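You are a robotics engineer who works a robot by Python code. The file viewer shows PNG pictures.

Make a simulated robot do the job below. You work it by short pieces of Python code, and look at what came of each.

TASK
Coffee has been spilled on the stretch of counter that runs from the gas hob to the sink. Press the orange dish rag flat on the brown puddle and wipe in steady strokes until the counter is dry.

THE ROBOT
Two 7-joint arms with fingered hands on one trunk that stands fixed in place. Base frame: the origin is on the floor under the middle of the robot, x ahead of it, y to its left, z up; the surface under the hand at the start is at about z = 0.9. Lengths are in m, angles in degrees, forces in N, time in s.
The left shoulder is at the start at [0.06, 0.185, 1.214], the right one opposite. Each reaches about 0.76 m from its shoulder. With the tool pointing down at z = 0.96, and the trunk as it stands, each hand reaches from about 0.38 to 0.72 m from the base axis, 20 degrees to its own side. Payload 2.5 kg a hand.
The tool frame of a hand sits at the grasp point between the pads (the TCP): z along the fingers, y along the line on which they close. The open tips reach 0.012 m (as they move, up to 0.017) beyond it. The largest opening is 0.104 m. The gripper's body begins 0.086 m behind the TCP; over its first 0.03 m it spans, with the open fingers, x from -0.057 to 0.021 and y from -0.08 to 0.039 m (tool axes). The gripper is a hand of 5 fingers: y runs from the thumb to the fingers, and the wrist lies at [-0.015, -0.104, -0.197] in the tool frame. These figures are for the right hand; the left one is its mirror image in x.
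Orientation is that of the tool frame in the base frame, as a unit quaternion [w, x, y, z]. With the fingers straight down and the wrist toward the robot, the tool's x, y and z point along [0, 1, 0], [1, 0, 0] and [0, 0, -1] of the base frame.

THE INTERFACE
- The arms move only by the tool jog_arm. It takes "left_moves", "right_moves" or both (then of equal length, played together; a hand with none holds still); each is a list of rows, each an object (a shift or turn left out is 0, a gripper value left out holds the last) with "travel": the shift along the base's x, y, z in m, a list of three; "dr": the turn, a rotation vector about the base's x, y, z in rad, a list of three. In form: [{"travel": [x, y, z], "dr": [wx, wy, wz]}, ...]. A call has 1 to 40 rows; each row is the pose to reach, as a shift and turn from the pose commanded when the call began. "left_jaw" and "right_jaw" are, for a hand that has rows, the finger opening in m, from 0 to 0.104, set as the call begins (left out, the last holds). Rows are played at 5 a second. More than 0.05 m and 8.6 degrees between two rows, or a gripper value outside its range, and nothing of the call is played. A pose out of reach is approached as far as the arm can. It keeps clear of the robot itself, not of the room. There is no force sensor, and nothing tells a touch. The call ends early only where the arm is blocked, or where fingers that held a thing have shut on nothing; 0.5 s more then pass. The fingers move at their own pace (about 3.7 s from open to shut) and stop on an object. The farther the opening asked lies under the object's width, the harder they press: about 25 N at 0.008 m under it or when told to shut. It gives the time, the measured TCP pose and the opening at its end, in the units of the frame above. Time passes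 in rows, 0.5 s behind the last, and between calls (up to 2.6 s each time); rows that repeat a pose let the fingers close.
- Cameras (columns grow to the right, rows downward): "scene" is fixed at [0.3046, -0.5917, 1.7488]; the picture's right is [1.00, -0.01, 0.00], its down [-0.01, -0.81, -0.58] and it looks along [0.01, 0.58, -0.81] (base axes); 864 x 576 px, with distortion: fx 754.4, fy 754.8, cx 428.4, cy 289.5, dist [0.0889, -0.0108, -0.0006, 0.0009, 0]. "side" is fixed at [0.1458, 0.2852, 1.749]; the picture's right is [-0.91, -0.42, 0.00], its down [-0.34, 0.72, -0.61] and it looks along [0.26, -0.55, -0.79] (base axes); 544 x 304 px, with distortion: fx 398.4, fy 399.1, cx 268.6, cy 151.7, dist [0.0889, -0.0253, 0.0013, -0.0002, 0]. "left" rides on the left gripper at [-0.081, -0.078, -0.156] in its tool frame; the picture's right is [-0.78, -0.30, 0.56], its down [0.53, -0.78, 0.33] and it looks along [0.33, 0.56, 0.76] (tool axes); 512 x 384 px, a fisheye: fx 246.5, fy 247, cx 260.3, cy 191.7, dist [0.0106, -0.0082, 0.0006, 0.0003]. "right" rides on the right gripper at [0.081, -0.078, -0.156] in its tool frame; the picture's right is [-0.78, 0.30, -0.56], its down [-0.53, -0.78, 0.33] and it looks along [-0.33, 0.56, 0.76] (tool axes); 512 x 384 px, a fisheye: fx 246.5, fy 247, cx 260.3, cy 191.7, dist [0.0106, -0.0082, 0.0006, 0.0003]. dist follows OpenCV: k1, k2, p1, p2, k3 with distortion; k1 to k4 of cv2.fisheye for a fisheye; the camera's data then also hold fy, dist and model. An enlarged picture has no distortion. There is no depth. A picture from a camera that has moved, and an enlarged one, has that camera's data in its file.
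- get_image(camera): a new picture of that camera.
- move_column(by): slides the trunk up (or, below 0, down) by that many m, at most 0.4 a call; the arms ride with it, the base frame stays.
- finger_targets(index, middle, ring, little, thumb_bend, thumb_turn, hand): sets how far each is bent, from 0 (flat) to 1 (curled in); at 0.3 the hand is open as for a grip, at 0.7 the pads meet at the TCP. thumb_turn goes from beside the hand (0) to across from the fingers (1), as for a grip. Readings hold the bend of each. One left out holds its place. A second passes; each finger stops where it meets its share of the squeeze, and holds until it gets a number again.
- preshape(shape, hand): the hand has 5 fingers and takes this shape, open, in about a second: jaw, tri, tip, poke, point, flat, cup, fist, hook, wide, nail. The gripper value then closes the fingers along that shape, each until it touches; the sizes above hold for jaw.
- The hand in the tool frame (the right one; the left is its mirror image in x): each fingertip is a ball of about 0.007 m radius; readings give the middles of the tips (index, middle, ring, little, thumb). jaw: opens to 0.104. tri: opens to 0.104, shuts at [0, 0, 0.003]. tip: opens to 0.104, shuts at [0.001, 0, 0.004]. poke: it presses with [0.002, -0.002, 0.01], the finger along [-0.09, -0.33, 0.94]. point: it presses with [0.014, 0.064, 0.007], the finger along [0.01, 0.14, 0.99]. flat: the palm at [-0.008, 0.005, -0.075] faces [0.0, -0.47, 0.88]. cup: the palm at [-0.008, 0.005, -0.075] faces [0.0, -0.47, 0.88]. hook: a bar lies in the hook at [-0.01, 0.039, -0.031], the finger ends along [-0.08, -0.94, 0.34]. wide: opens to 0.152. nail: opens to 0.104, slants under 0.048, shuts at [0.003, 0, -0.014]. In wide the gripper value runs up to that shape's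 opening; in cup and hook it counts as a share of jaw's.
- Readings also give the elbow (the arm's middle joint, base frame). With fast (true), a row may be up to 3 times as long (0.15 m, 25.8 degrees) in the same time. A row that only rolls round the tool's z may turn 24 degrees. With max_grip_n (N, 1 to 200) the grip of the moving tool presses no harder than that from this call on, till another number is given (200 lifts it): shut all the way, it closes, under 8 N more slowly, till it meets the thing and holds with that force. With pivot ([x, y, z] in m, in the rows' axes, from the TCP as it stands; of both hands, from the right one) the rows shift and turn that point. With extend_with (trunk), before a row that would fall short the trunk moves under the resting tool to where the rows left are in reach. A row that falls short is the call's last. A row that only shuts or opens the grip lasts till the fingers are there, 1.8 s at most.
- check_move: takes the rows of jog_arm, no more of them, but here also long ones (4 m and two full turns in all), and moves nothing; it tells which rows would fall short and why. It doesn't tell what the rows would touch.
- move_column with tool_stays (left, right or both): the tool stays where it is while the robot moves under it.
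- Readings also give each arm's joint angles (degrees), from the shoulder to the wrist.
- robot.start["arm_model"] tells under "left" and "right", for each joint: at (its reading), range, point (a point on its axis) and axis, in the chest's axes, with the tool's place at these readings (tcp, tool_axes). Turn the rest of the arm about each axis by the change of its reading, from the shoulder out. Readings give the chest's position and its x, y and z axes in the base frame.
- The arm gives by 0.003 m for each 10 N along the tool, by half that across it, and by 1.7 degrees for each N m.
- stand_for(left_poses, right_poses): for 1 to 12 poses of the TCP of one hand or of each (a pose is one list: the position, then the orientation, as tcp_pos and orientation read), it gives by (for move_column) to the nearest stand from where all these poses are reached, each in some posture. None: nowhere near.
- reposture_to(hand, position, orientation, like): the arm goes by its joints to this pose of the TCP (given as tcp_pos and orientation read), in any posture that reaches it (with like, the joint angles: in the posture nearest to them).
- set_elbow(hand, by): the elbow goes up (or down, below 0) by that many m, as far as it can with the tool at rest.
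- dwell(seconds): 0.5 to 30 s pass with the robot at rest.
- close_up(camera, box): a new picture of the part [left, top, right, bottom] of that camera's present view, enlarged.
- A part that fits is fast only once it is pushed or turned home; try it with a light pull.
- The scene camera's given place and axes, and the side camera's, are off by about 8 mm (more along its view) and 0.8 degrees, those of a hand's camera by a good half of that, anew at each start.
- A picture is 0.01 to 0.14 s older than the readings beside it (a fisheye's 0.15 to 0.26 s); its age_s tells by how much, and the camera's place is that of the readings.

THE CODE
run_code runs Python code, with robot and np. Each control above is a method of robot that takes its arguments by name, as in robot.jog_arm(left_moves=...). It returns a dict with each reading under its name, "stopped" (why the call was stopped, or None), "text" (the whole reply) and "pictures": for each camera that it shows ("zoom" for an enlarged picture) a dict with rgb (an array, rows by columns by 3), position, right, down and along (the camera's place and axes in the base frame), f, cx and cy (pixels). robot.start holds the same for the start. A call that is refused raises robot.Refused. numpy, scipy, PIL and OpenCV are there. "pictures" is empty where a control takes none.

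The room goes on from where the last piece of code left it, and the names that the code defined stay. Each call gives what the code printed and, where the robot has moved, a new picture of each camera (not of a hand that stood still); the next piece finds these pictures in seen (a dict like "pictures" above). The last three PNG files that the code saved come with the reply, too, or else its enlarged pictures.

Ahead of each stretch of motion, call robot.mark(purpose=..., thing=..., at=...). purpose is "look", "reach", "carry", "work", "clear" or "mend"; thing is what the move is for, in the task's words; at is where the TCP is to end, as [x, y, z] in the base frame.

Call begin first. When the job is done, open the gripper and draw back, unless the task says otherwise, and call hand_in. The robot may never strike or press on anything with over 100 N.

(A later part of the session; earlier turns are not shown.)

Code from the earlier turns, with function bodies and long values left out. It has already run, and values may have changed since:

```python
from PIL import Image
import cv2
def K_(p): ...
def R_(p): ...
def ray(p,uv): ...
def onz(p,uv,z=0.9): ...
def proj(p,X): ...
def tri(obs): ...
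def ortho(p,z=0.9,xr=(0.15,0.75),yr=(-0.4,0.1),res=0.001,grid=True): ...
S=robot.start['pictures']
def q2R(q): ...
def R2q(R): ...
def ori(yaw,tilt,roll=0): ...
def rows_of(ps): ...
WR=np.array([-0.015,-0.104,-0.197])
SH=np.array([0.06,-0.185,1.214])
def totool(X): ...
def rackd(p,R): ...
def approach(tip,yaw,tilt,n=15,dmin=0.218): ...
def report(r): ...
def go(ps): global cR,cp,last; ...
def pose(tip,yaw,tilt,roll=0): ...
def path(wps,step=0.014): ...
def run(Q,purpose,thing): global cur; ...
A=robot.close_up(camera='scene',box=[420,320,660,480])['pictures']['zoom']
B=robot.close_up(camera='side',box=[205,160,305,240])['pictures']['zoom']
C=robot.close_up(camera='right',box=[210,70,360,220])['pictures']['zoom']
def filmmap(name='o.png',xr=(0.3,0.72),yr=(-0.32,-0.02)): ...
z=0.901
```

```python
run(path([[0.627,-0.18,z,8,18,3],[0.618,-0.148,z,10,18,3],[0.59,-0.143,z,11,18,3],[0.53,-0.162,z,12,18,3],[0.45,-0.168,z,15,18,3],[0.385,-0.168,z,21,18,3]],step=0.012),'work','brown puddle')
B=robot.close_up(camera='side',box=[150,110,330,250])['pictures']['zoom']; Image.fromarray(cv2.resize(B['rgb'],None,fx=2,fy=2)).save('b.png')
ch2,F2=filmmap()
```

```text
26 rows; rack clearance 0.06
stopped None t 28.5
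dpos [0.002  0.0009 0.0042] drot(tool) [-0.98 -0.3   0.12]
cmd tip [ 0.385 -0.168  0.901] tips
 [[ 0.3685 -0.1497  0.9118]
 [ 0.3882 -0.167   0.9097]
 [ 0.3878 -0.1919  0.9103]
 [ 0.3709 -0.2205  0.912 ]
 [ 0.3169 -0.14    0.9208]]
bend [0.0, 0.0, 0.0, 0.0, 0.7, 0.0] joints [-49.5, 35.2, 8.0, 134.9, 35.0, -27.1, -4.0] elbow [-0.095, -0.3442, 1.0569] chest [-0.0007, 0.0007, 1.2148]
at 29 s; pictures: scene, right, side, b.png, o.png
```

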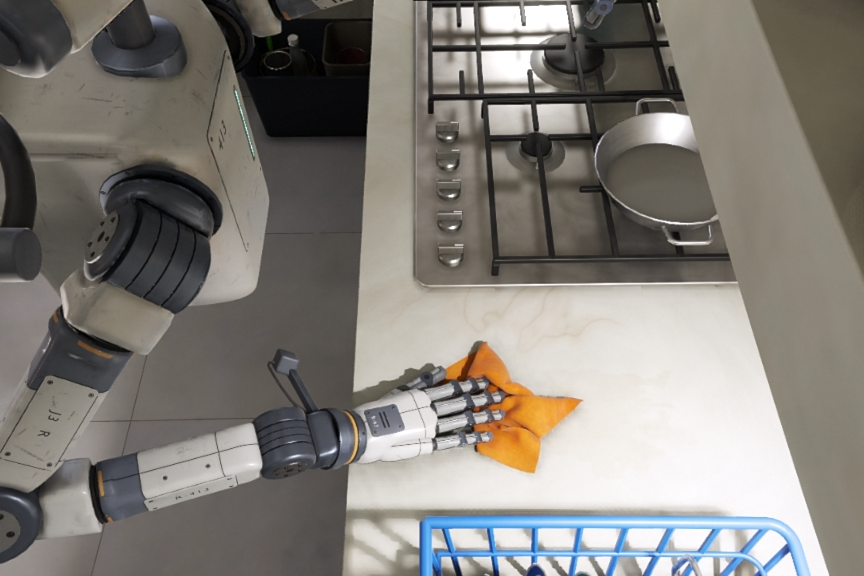

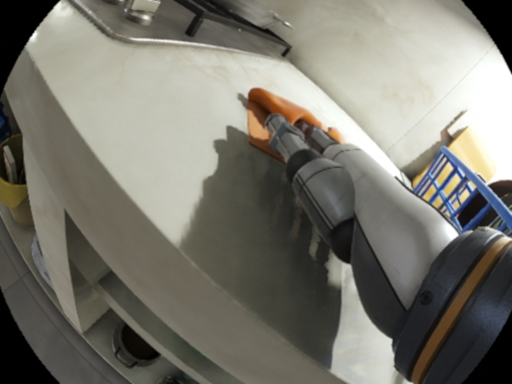

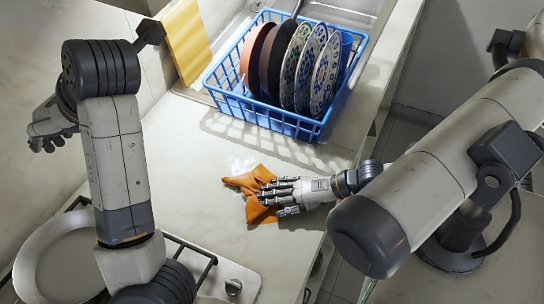

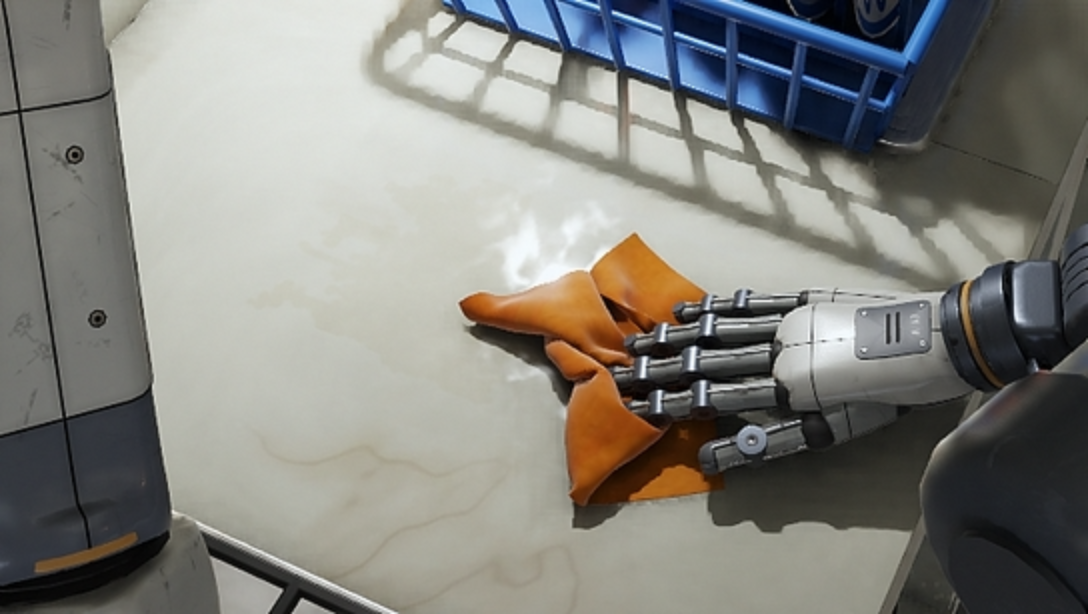

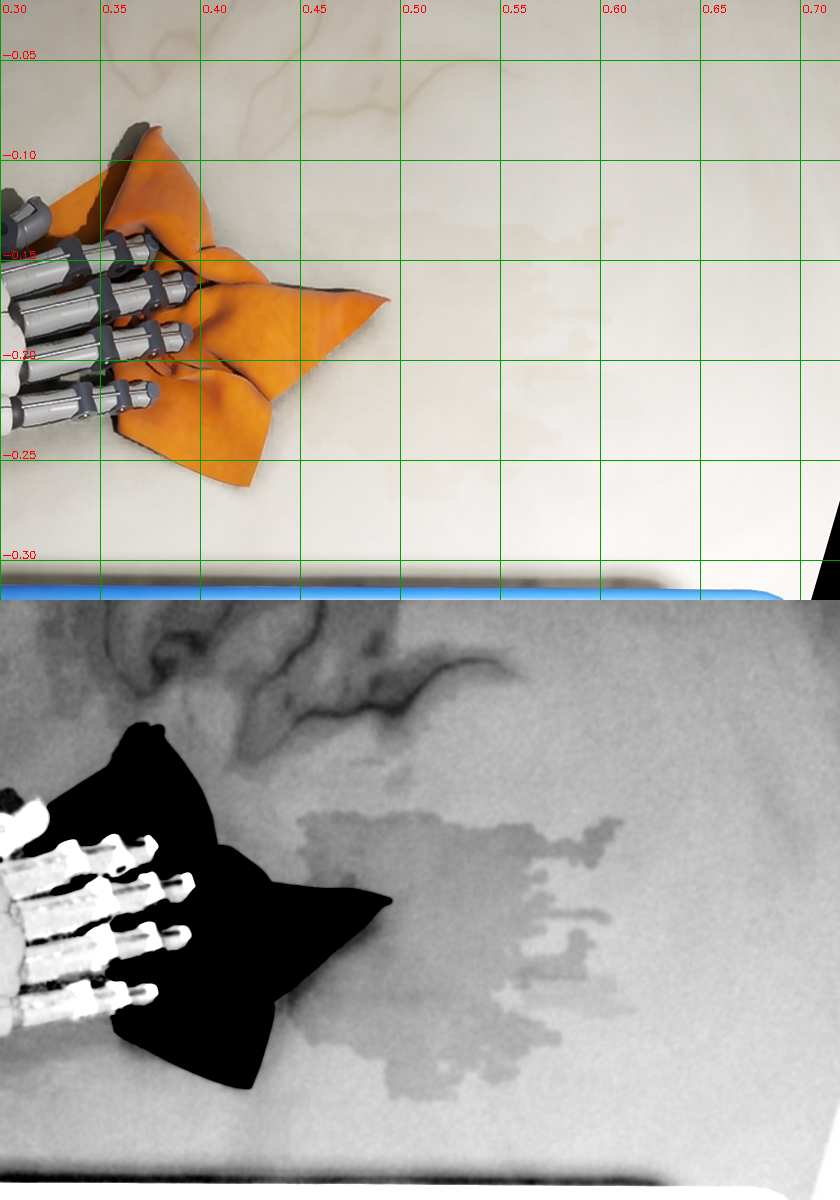

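```python
import glob,os
print(sorted(os.listdir('.'))[-40:])
N=robot.close_up(camera='scene',box=[430,280,790,520])['pictures']['zoom']['rgb']
def tint(im,x,y,w=14,h=7):
    m=im[y-h:y+h,x-w:x+w].reshape(-1,3).astype(float).mean(0); return (m[0]-m[2])/m[0]
for nm,im in [(f,np.array(Image.open(glob.glob('**/'+f,recursive=True)[0]).convert('RGB'))) for f in ('043_zoom.png','048_zoom.png','057_zoom.png')]+[('now',N)]:
    print(nm,'left',round(tint(im,330,228)-tint(im,330,200),4),'right',round(tint(im,425,460)-tint(im,425,490),4),'mid',round(tint(im,470,385)-tint(im,620,385),4))
```

```text
['.link', '.mark', '.new', '.shown', 'a.png', 'b.png', 'now.json', 'o.png', 'pics', 'printed.txt', 'z0.png', 'z1.png', 'z2.png']
043_zoom.png left 0.0999 right 0.3816 mid -0.0117
048_zoom.png left 0.0704 right 0.054 mid 0.0546
057_zoom.png left 0.0414 right 0.0438 mid -0.7299
now left 0.0219 right 0.0211 mid 0.0206
at 29 s; pictures: 064_zoom.png
```

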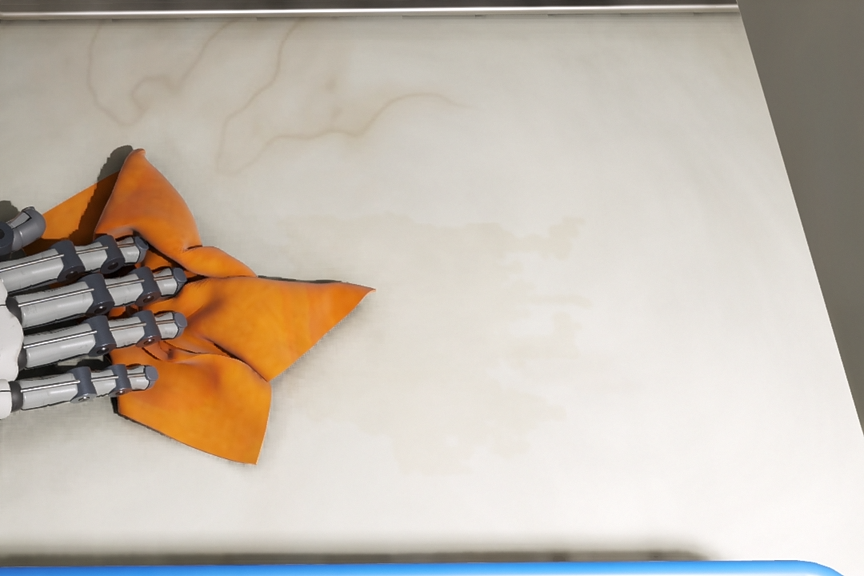

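```python
run(path([[0.352,-0.15,0.902,31,18,3],[0.322,-0.126,0.903,42,18,3]],step=0.012),'carry','orange dish rag')
B=robot.close_up(camera='side',box=[150,110,330,250])['pictures']['zoom']; Image.fromarray(cv2.resize(B['rgb'],None,fx=2,fy=2)).save('b.png')
ch3,F3=filmmap()
```

```text
7 rows; rack clearance 0.082
stopped None t 30.4
dpos [0.0021 0.0009 0.0032] drot(tool) [-0.95 -0.23  0.12]
cmd tip [ 0.322 -0.126  0.903] tips
 [[ 0.3007 -0.1155  0.9128]
 [ 0.3235 -0.1243  0.9082]
 [ 0.3327 -0.1477  0.9106]
 [ 0.3283 -0.1807  0.913 ]
 [ 0.249  -0.125   0.9218]]
bend [0.0, 0.01, 0.0, 0.0, 0.7, 0.0] joints [-66.5, 62.0, 12.2, 132.6, 84.1, -8.1, -46.5] elbow [-0.0459, -0.4275, 1.1487] chest [-0.0005, 0.0004, 1.2157]
at 30 s; pictures: scene, right, side, b.png, o.png
```

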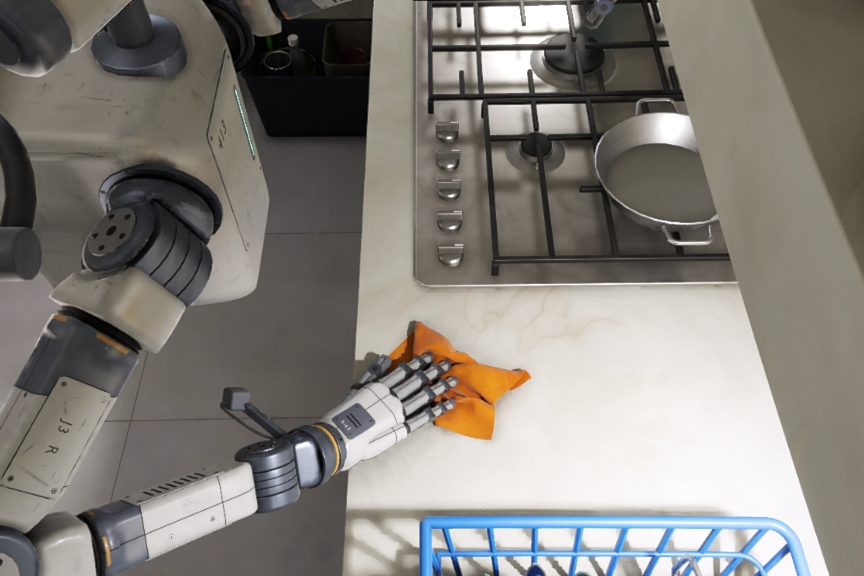

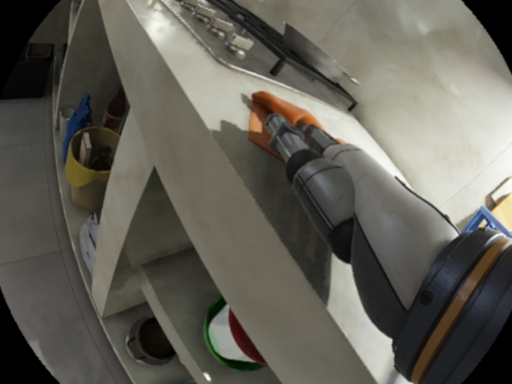

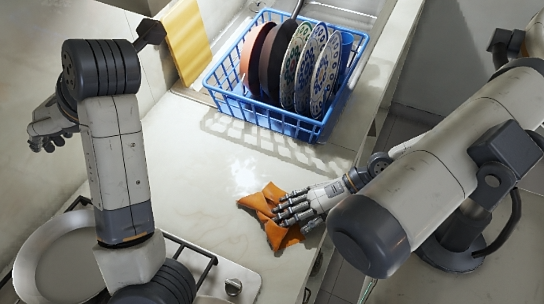

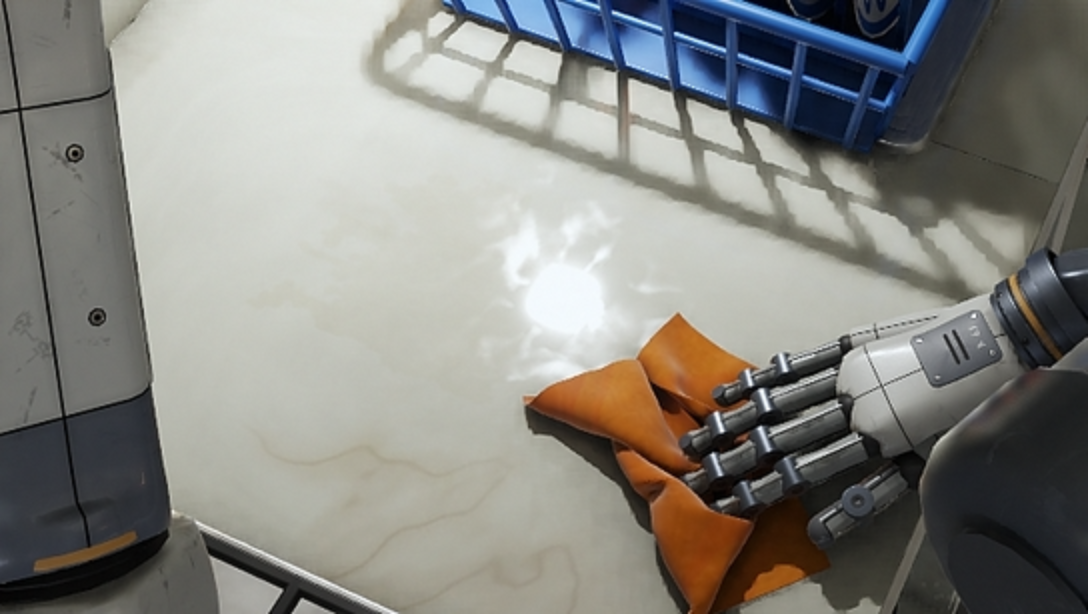

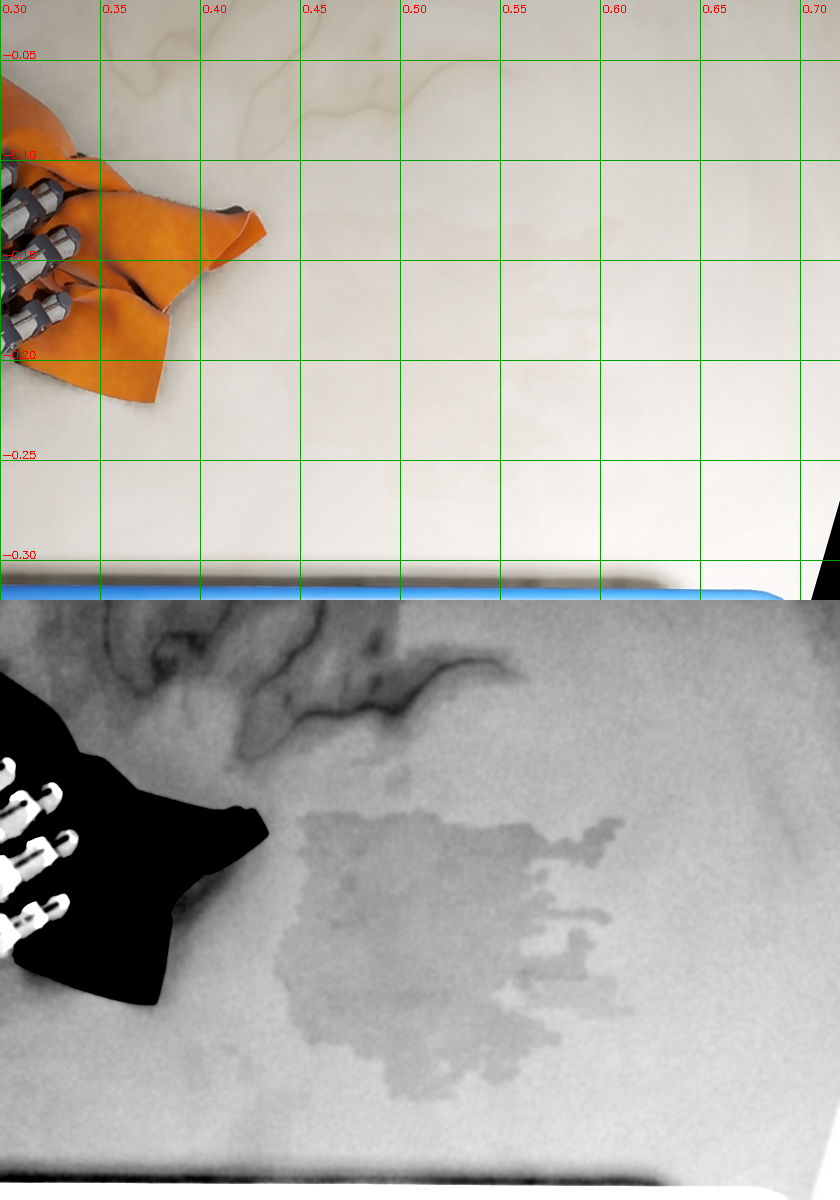

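```python
Q=np.array([[0.322,-0.127,0.913,42,18,3],[0.321,-0.131,0.93,42,18,3],[0.321,-0.139,0.952,42,18,2],[0.324,-0.152,0.976,42,18,1],[0.329,-0.167,1.0,42,18,0],[0.333,-0.178,1.02,42,18,0],[0.335,-0.183,1.03,42,18,0]])
for q in Q:
    p,R=pose(q[:3],*q[3:]); print(round(np.linalg.norm(p+R.apply(WR)-SH),3),end=' ')
run(Q,'clear','orange dish rag')
B=robot.close_up(camera='side',box=[150,110,350,270])['pictures']['zoom']; Image.fromarray(cv2.resize(B['rgb'],None,fx=2,fy=2)).save('b.png')
ch4,F4=filmmap()
```

```text
0.242 0.231 0.217 0.209 0.206 0.207 0.208 7 rows; rack clearance 0.048
stopped None t 32.3
dpos [0.0012 0.0003 0.001 ] drot(tool) [-0.24  0.07 -0.05]
cmd tip [ 0.335 -0.183  1.03 ] tips
 [[ 0.3129 -0.1723  1.0354]
 [ 0.337  -0.1822  1.032 ]
 [ 0.3451 -0.2044  1.0355]
 [ 0.3408 -0.2373  1.0391]
 [ 0.2611 -0.1817  1.0437]]
bend [0.0, 0.0, 0.0, 0.0, 0.7, 0.0] joints [-55.2, 35.5, 53.8, 142.4, 97.9, -60.7, -43.9] elbow [-0.105, -0.3554, 1.0817] chest [-0.0005, 0.0005, 1.2154]
at 32 s; pictures: scene, right, side, b.png, o.png
```

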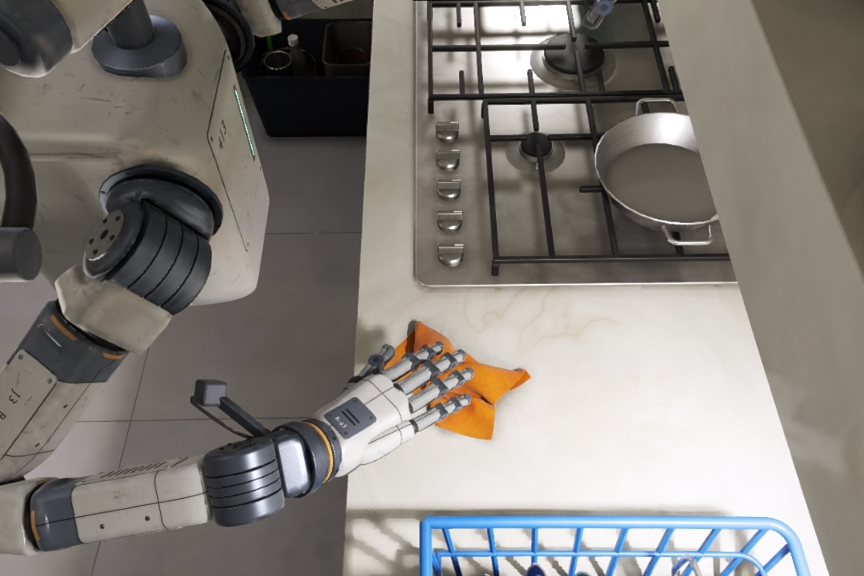

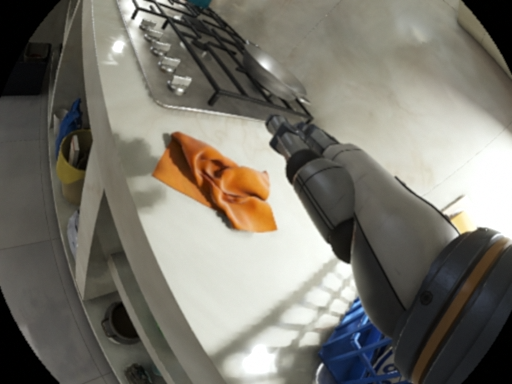

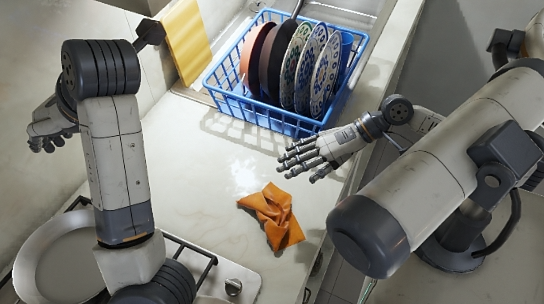

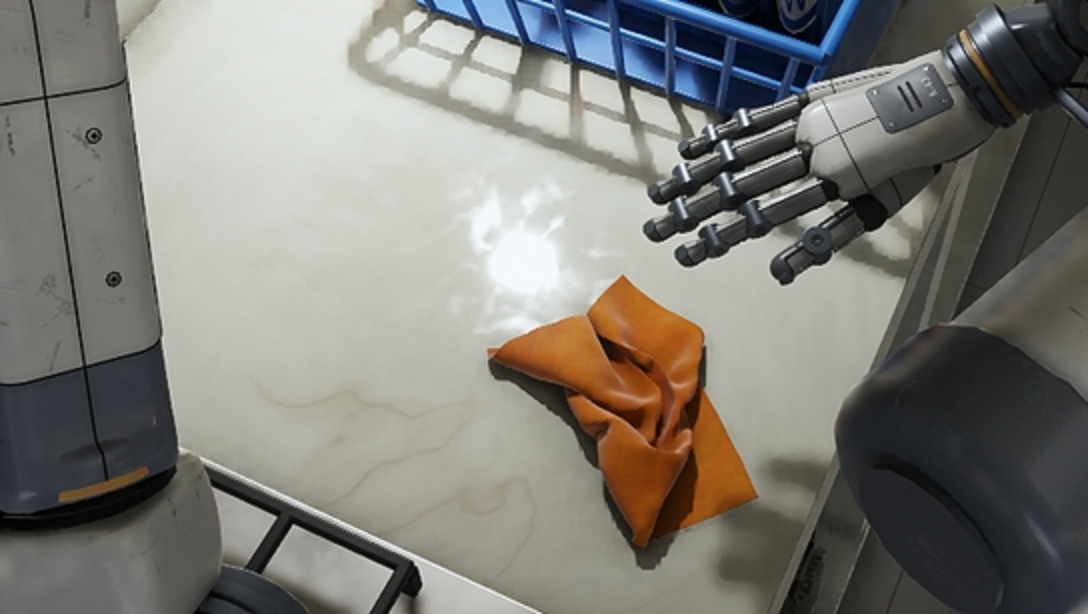

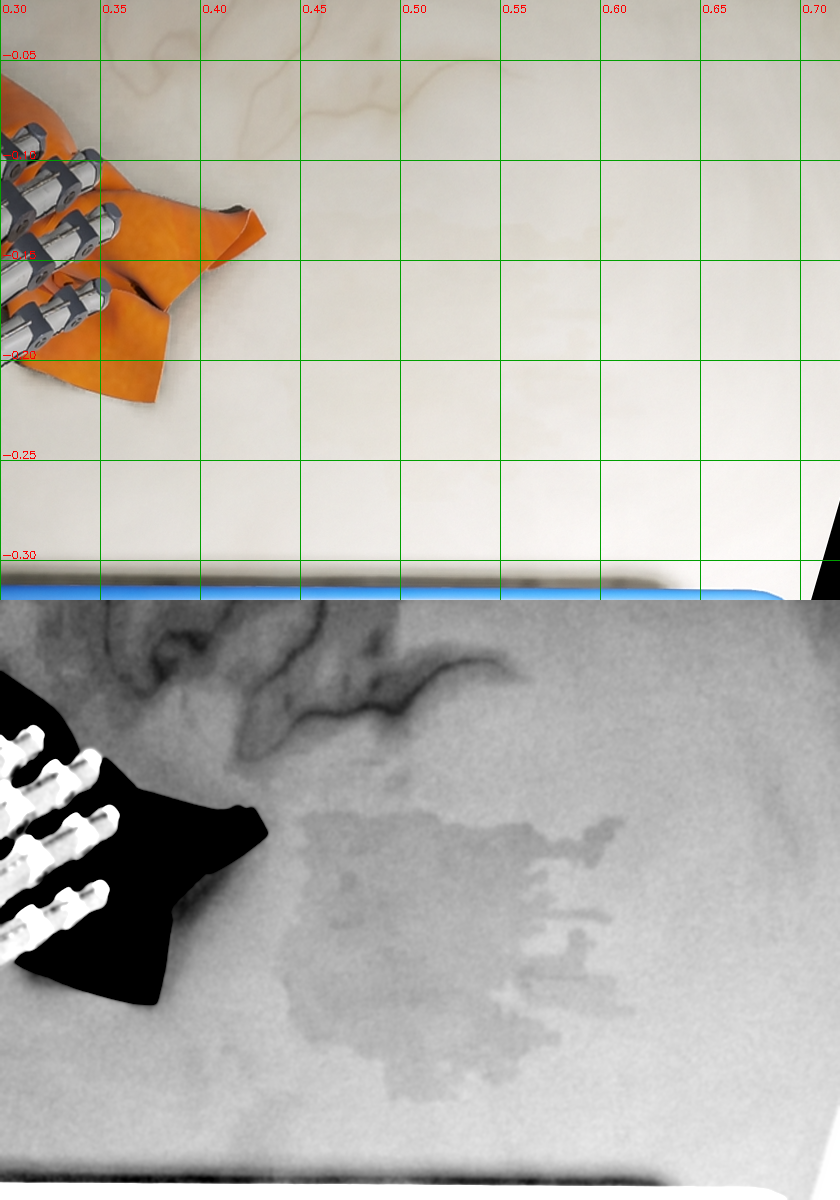

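```python
robot.dwell(seconds=12)
im=robot.close_up(camera='scene',box=[430,280,790,520])['pictures']['zoom']['rgb']
print('left',round(tint(im,330,228)-tint(im,330,200),4),'right',round(tint(im,425,460)-tint(im,425,490),4),'mid',round(tint(im,470,385)-tint(im,620,385),4))
L=robot.get_image(camera='left')['pictures']['left']
Image.fromarray(np.hstack([S['left']['rgb'],L['rgb']])).save('b.png')
ch5,F5=filmmap()
```

```text
left -0.0042 right 0.0051 mid -0.0002
at 44 s; pictures: scene, side, b.png, o.png
```

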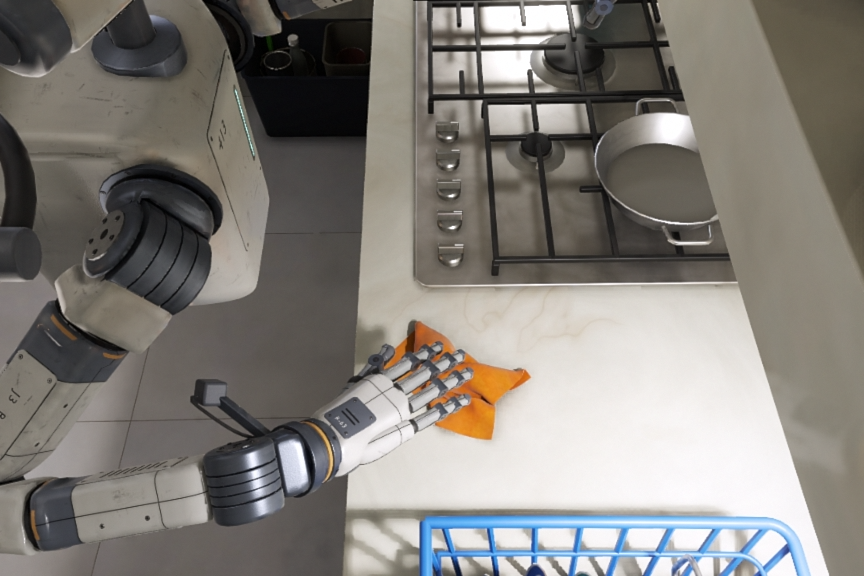

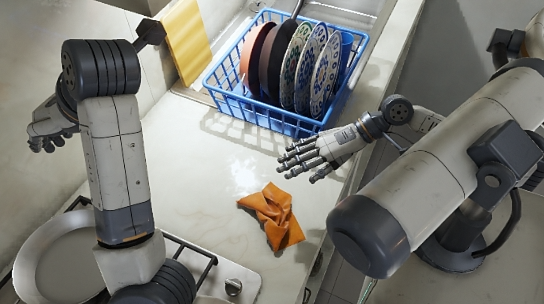

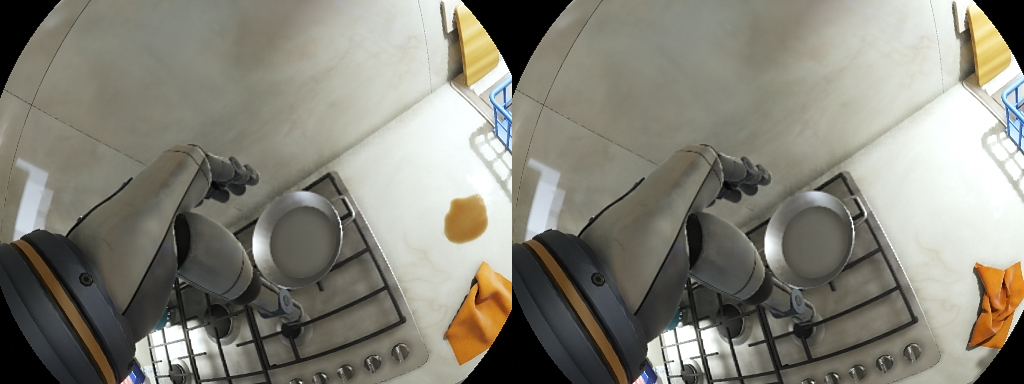

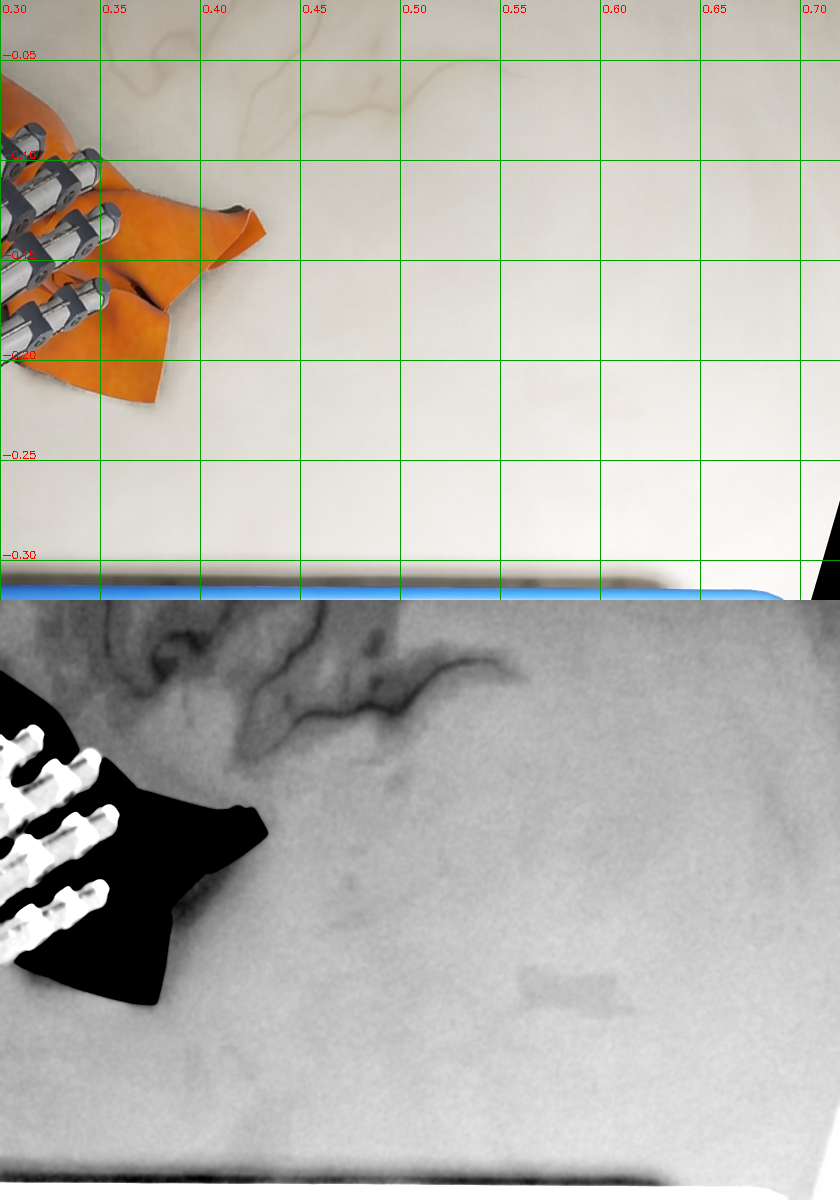

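```python
def cm(p):
    F=dict(p); F['position']=np.array(F['position'])+[-0.009,-0.010,0]
    o=ortho(F,xr=(0.3,0.72),yr=(-0.32,-0.02),res=0.0005,grid=False).astype(float)
    ch=cv2.GaussianBlur((o[...,0]-o[...,2])/(o[...,0]+1),(0,0),3)
    print(ch[380:405,535:610].mean()-0.5*(ch[430:450,535:610].mean()+ch[340:355,535:610].mean()))
    return np.clip(180-(ch-ch[430:450,535:610].mean())*3500,0,255).astype(np.uint8)
Image.fromarray(np.vstack([cm(S['scene']),cm(seen['scene'])])).save('o.png')
```

```text
0.009574318249301439
0.01062964510382797
at 44 s; pictures: o.png
```

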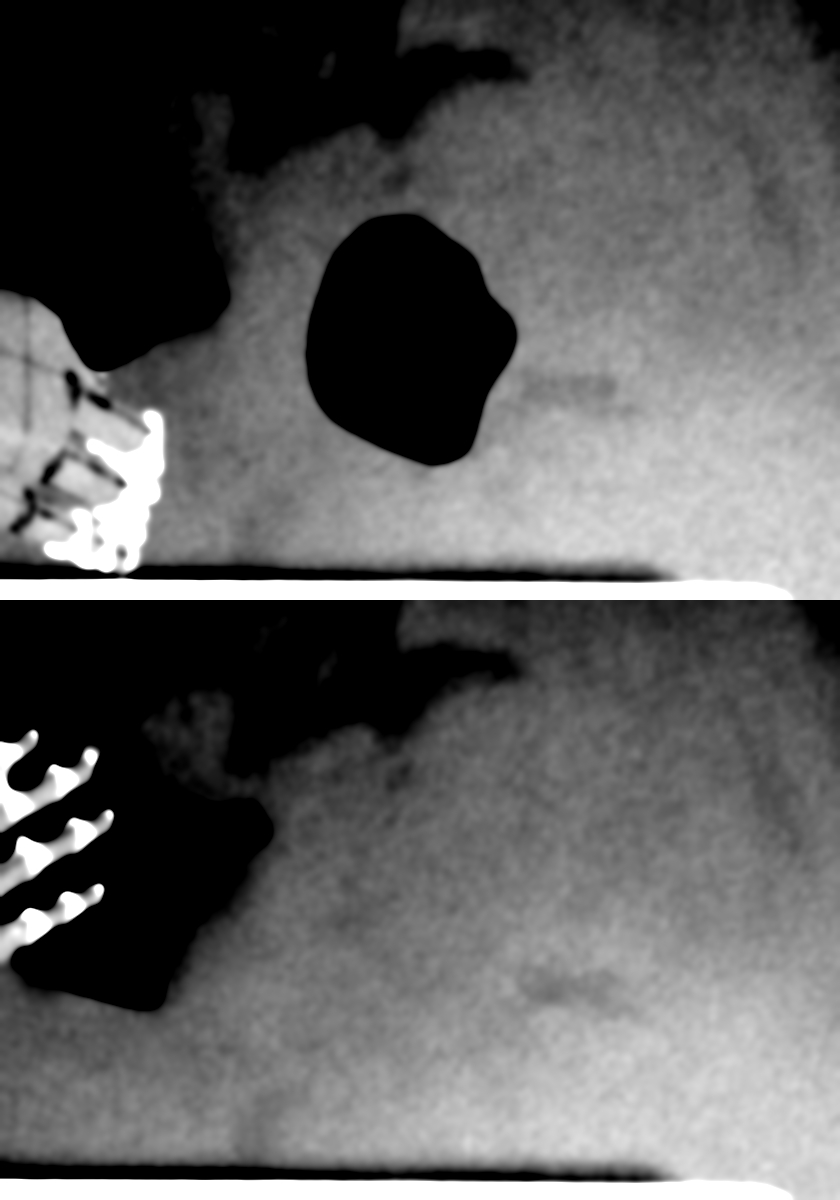

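Request:
hand_in()

```text
Handed in.
```

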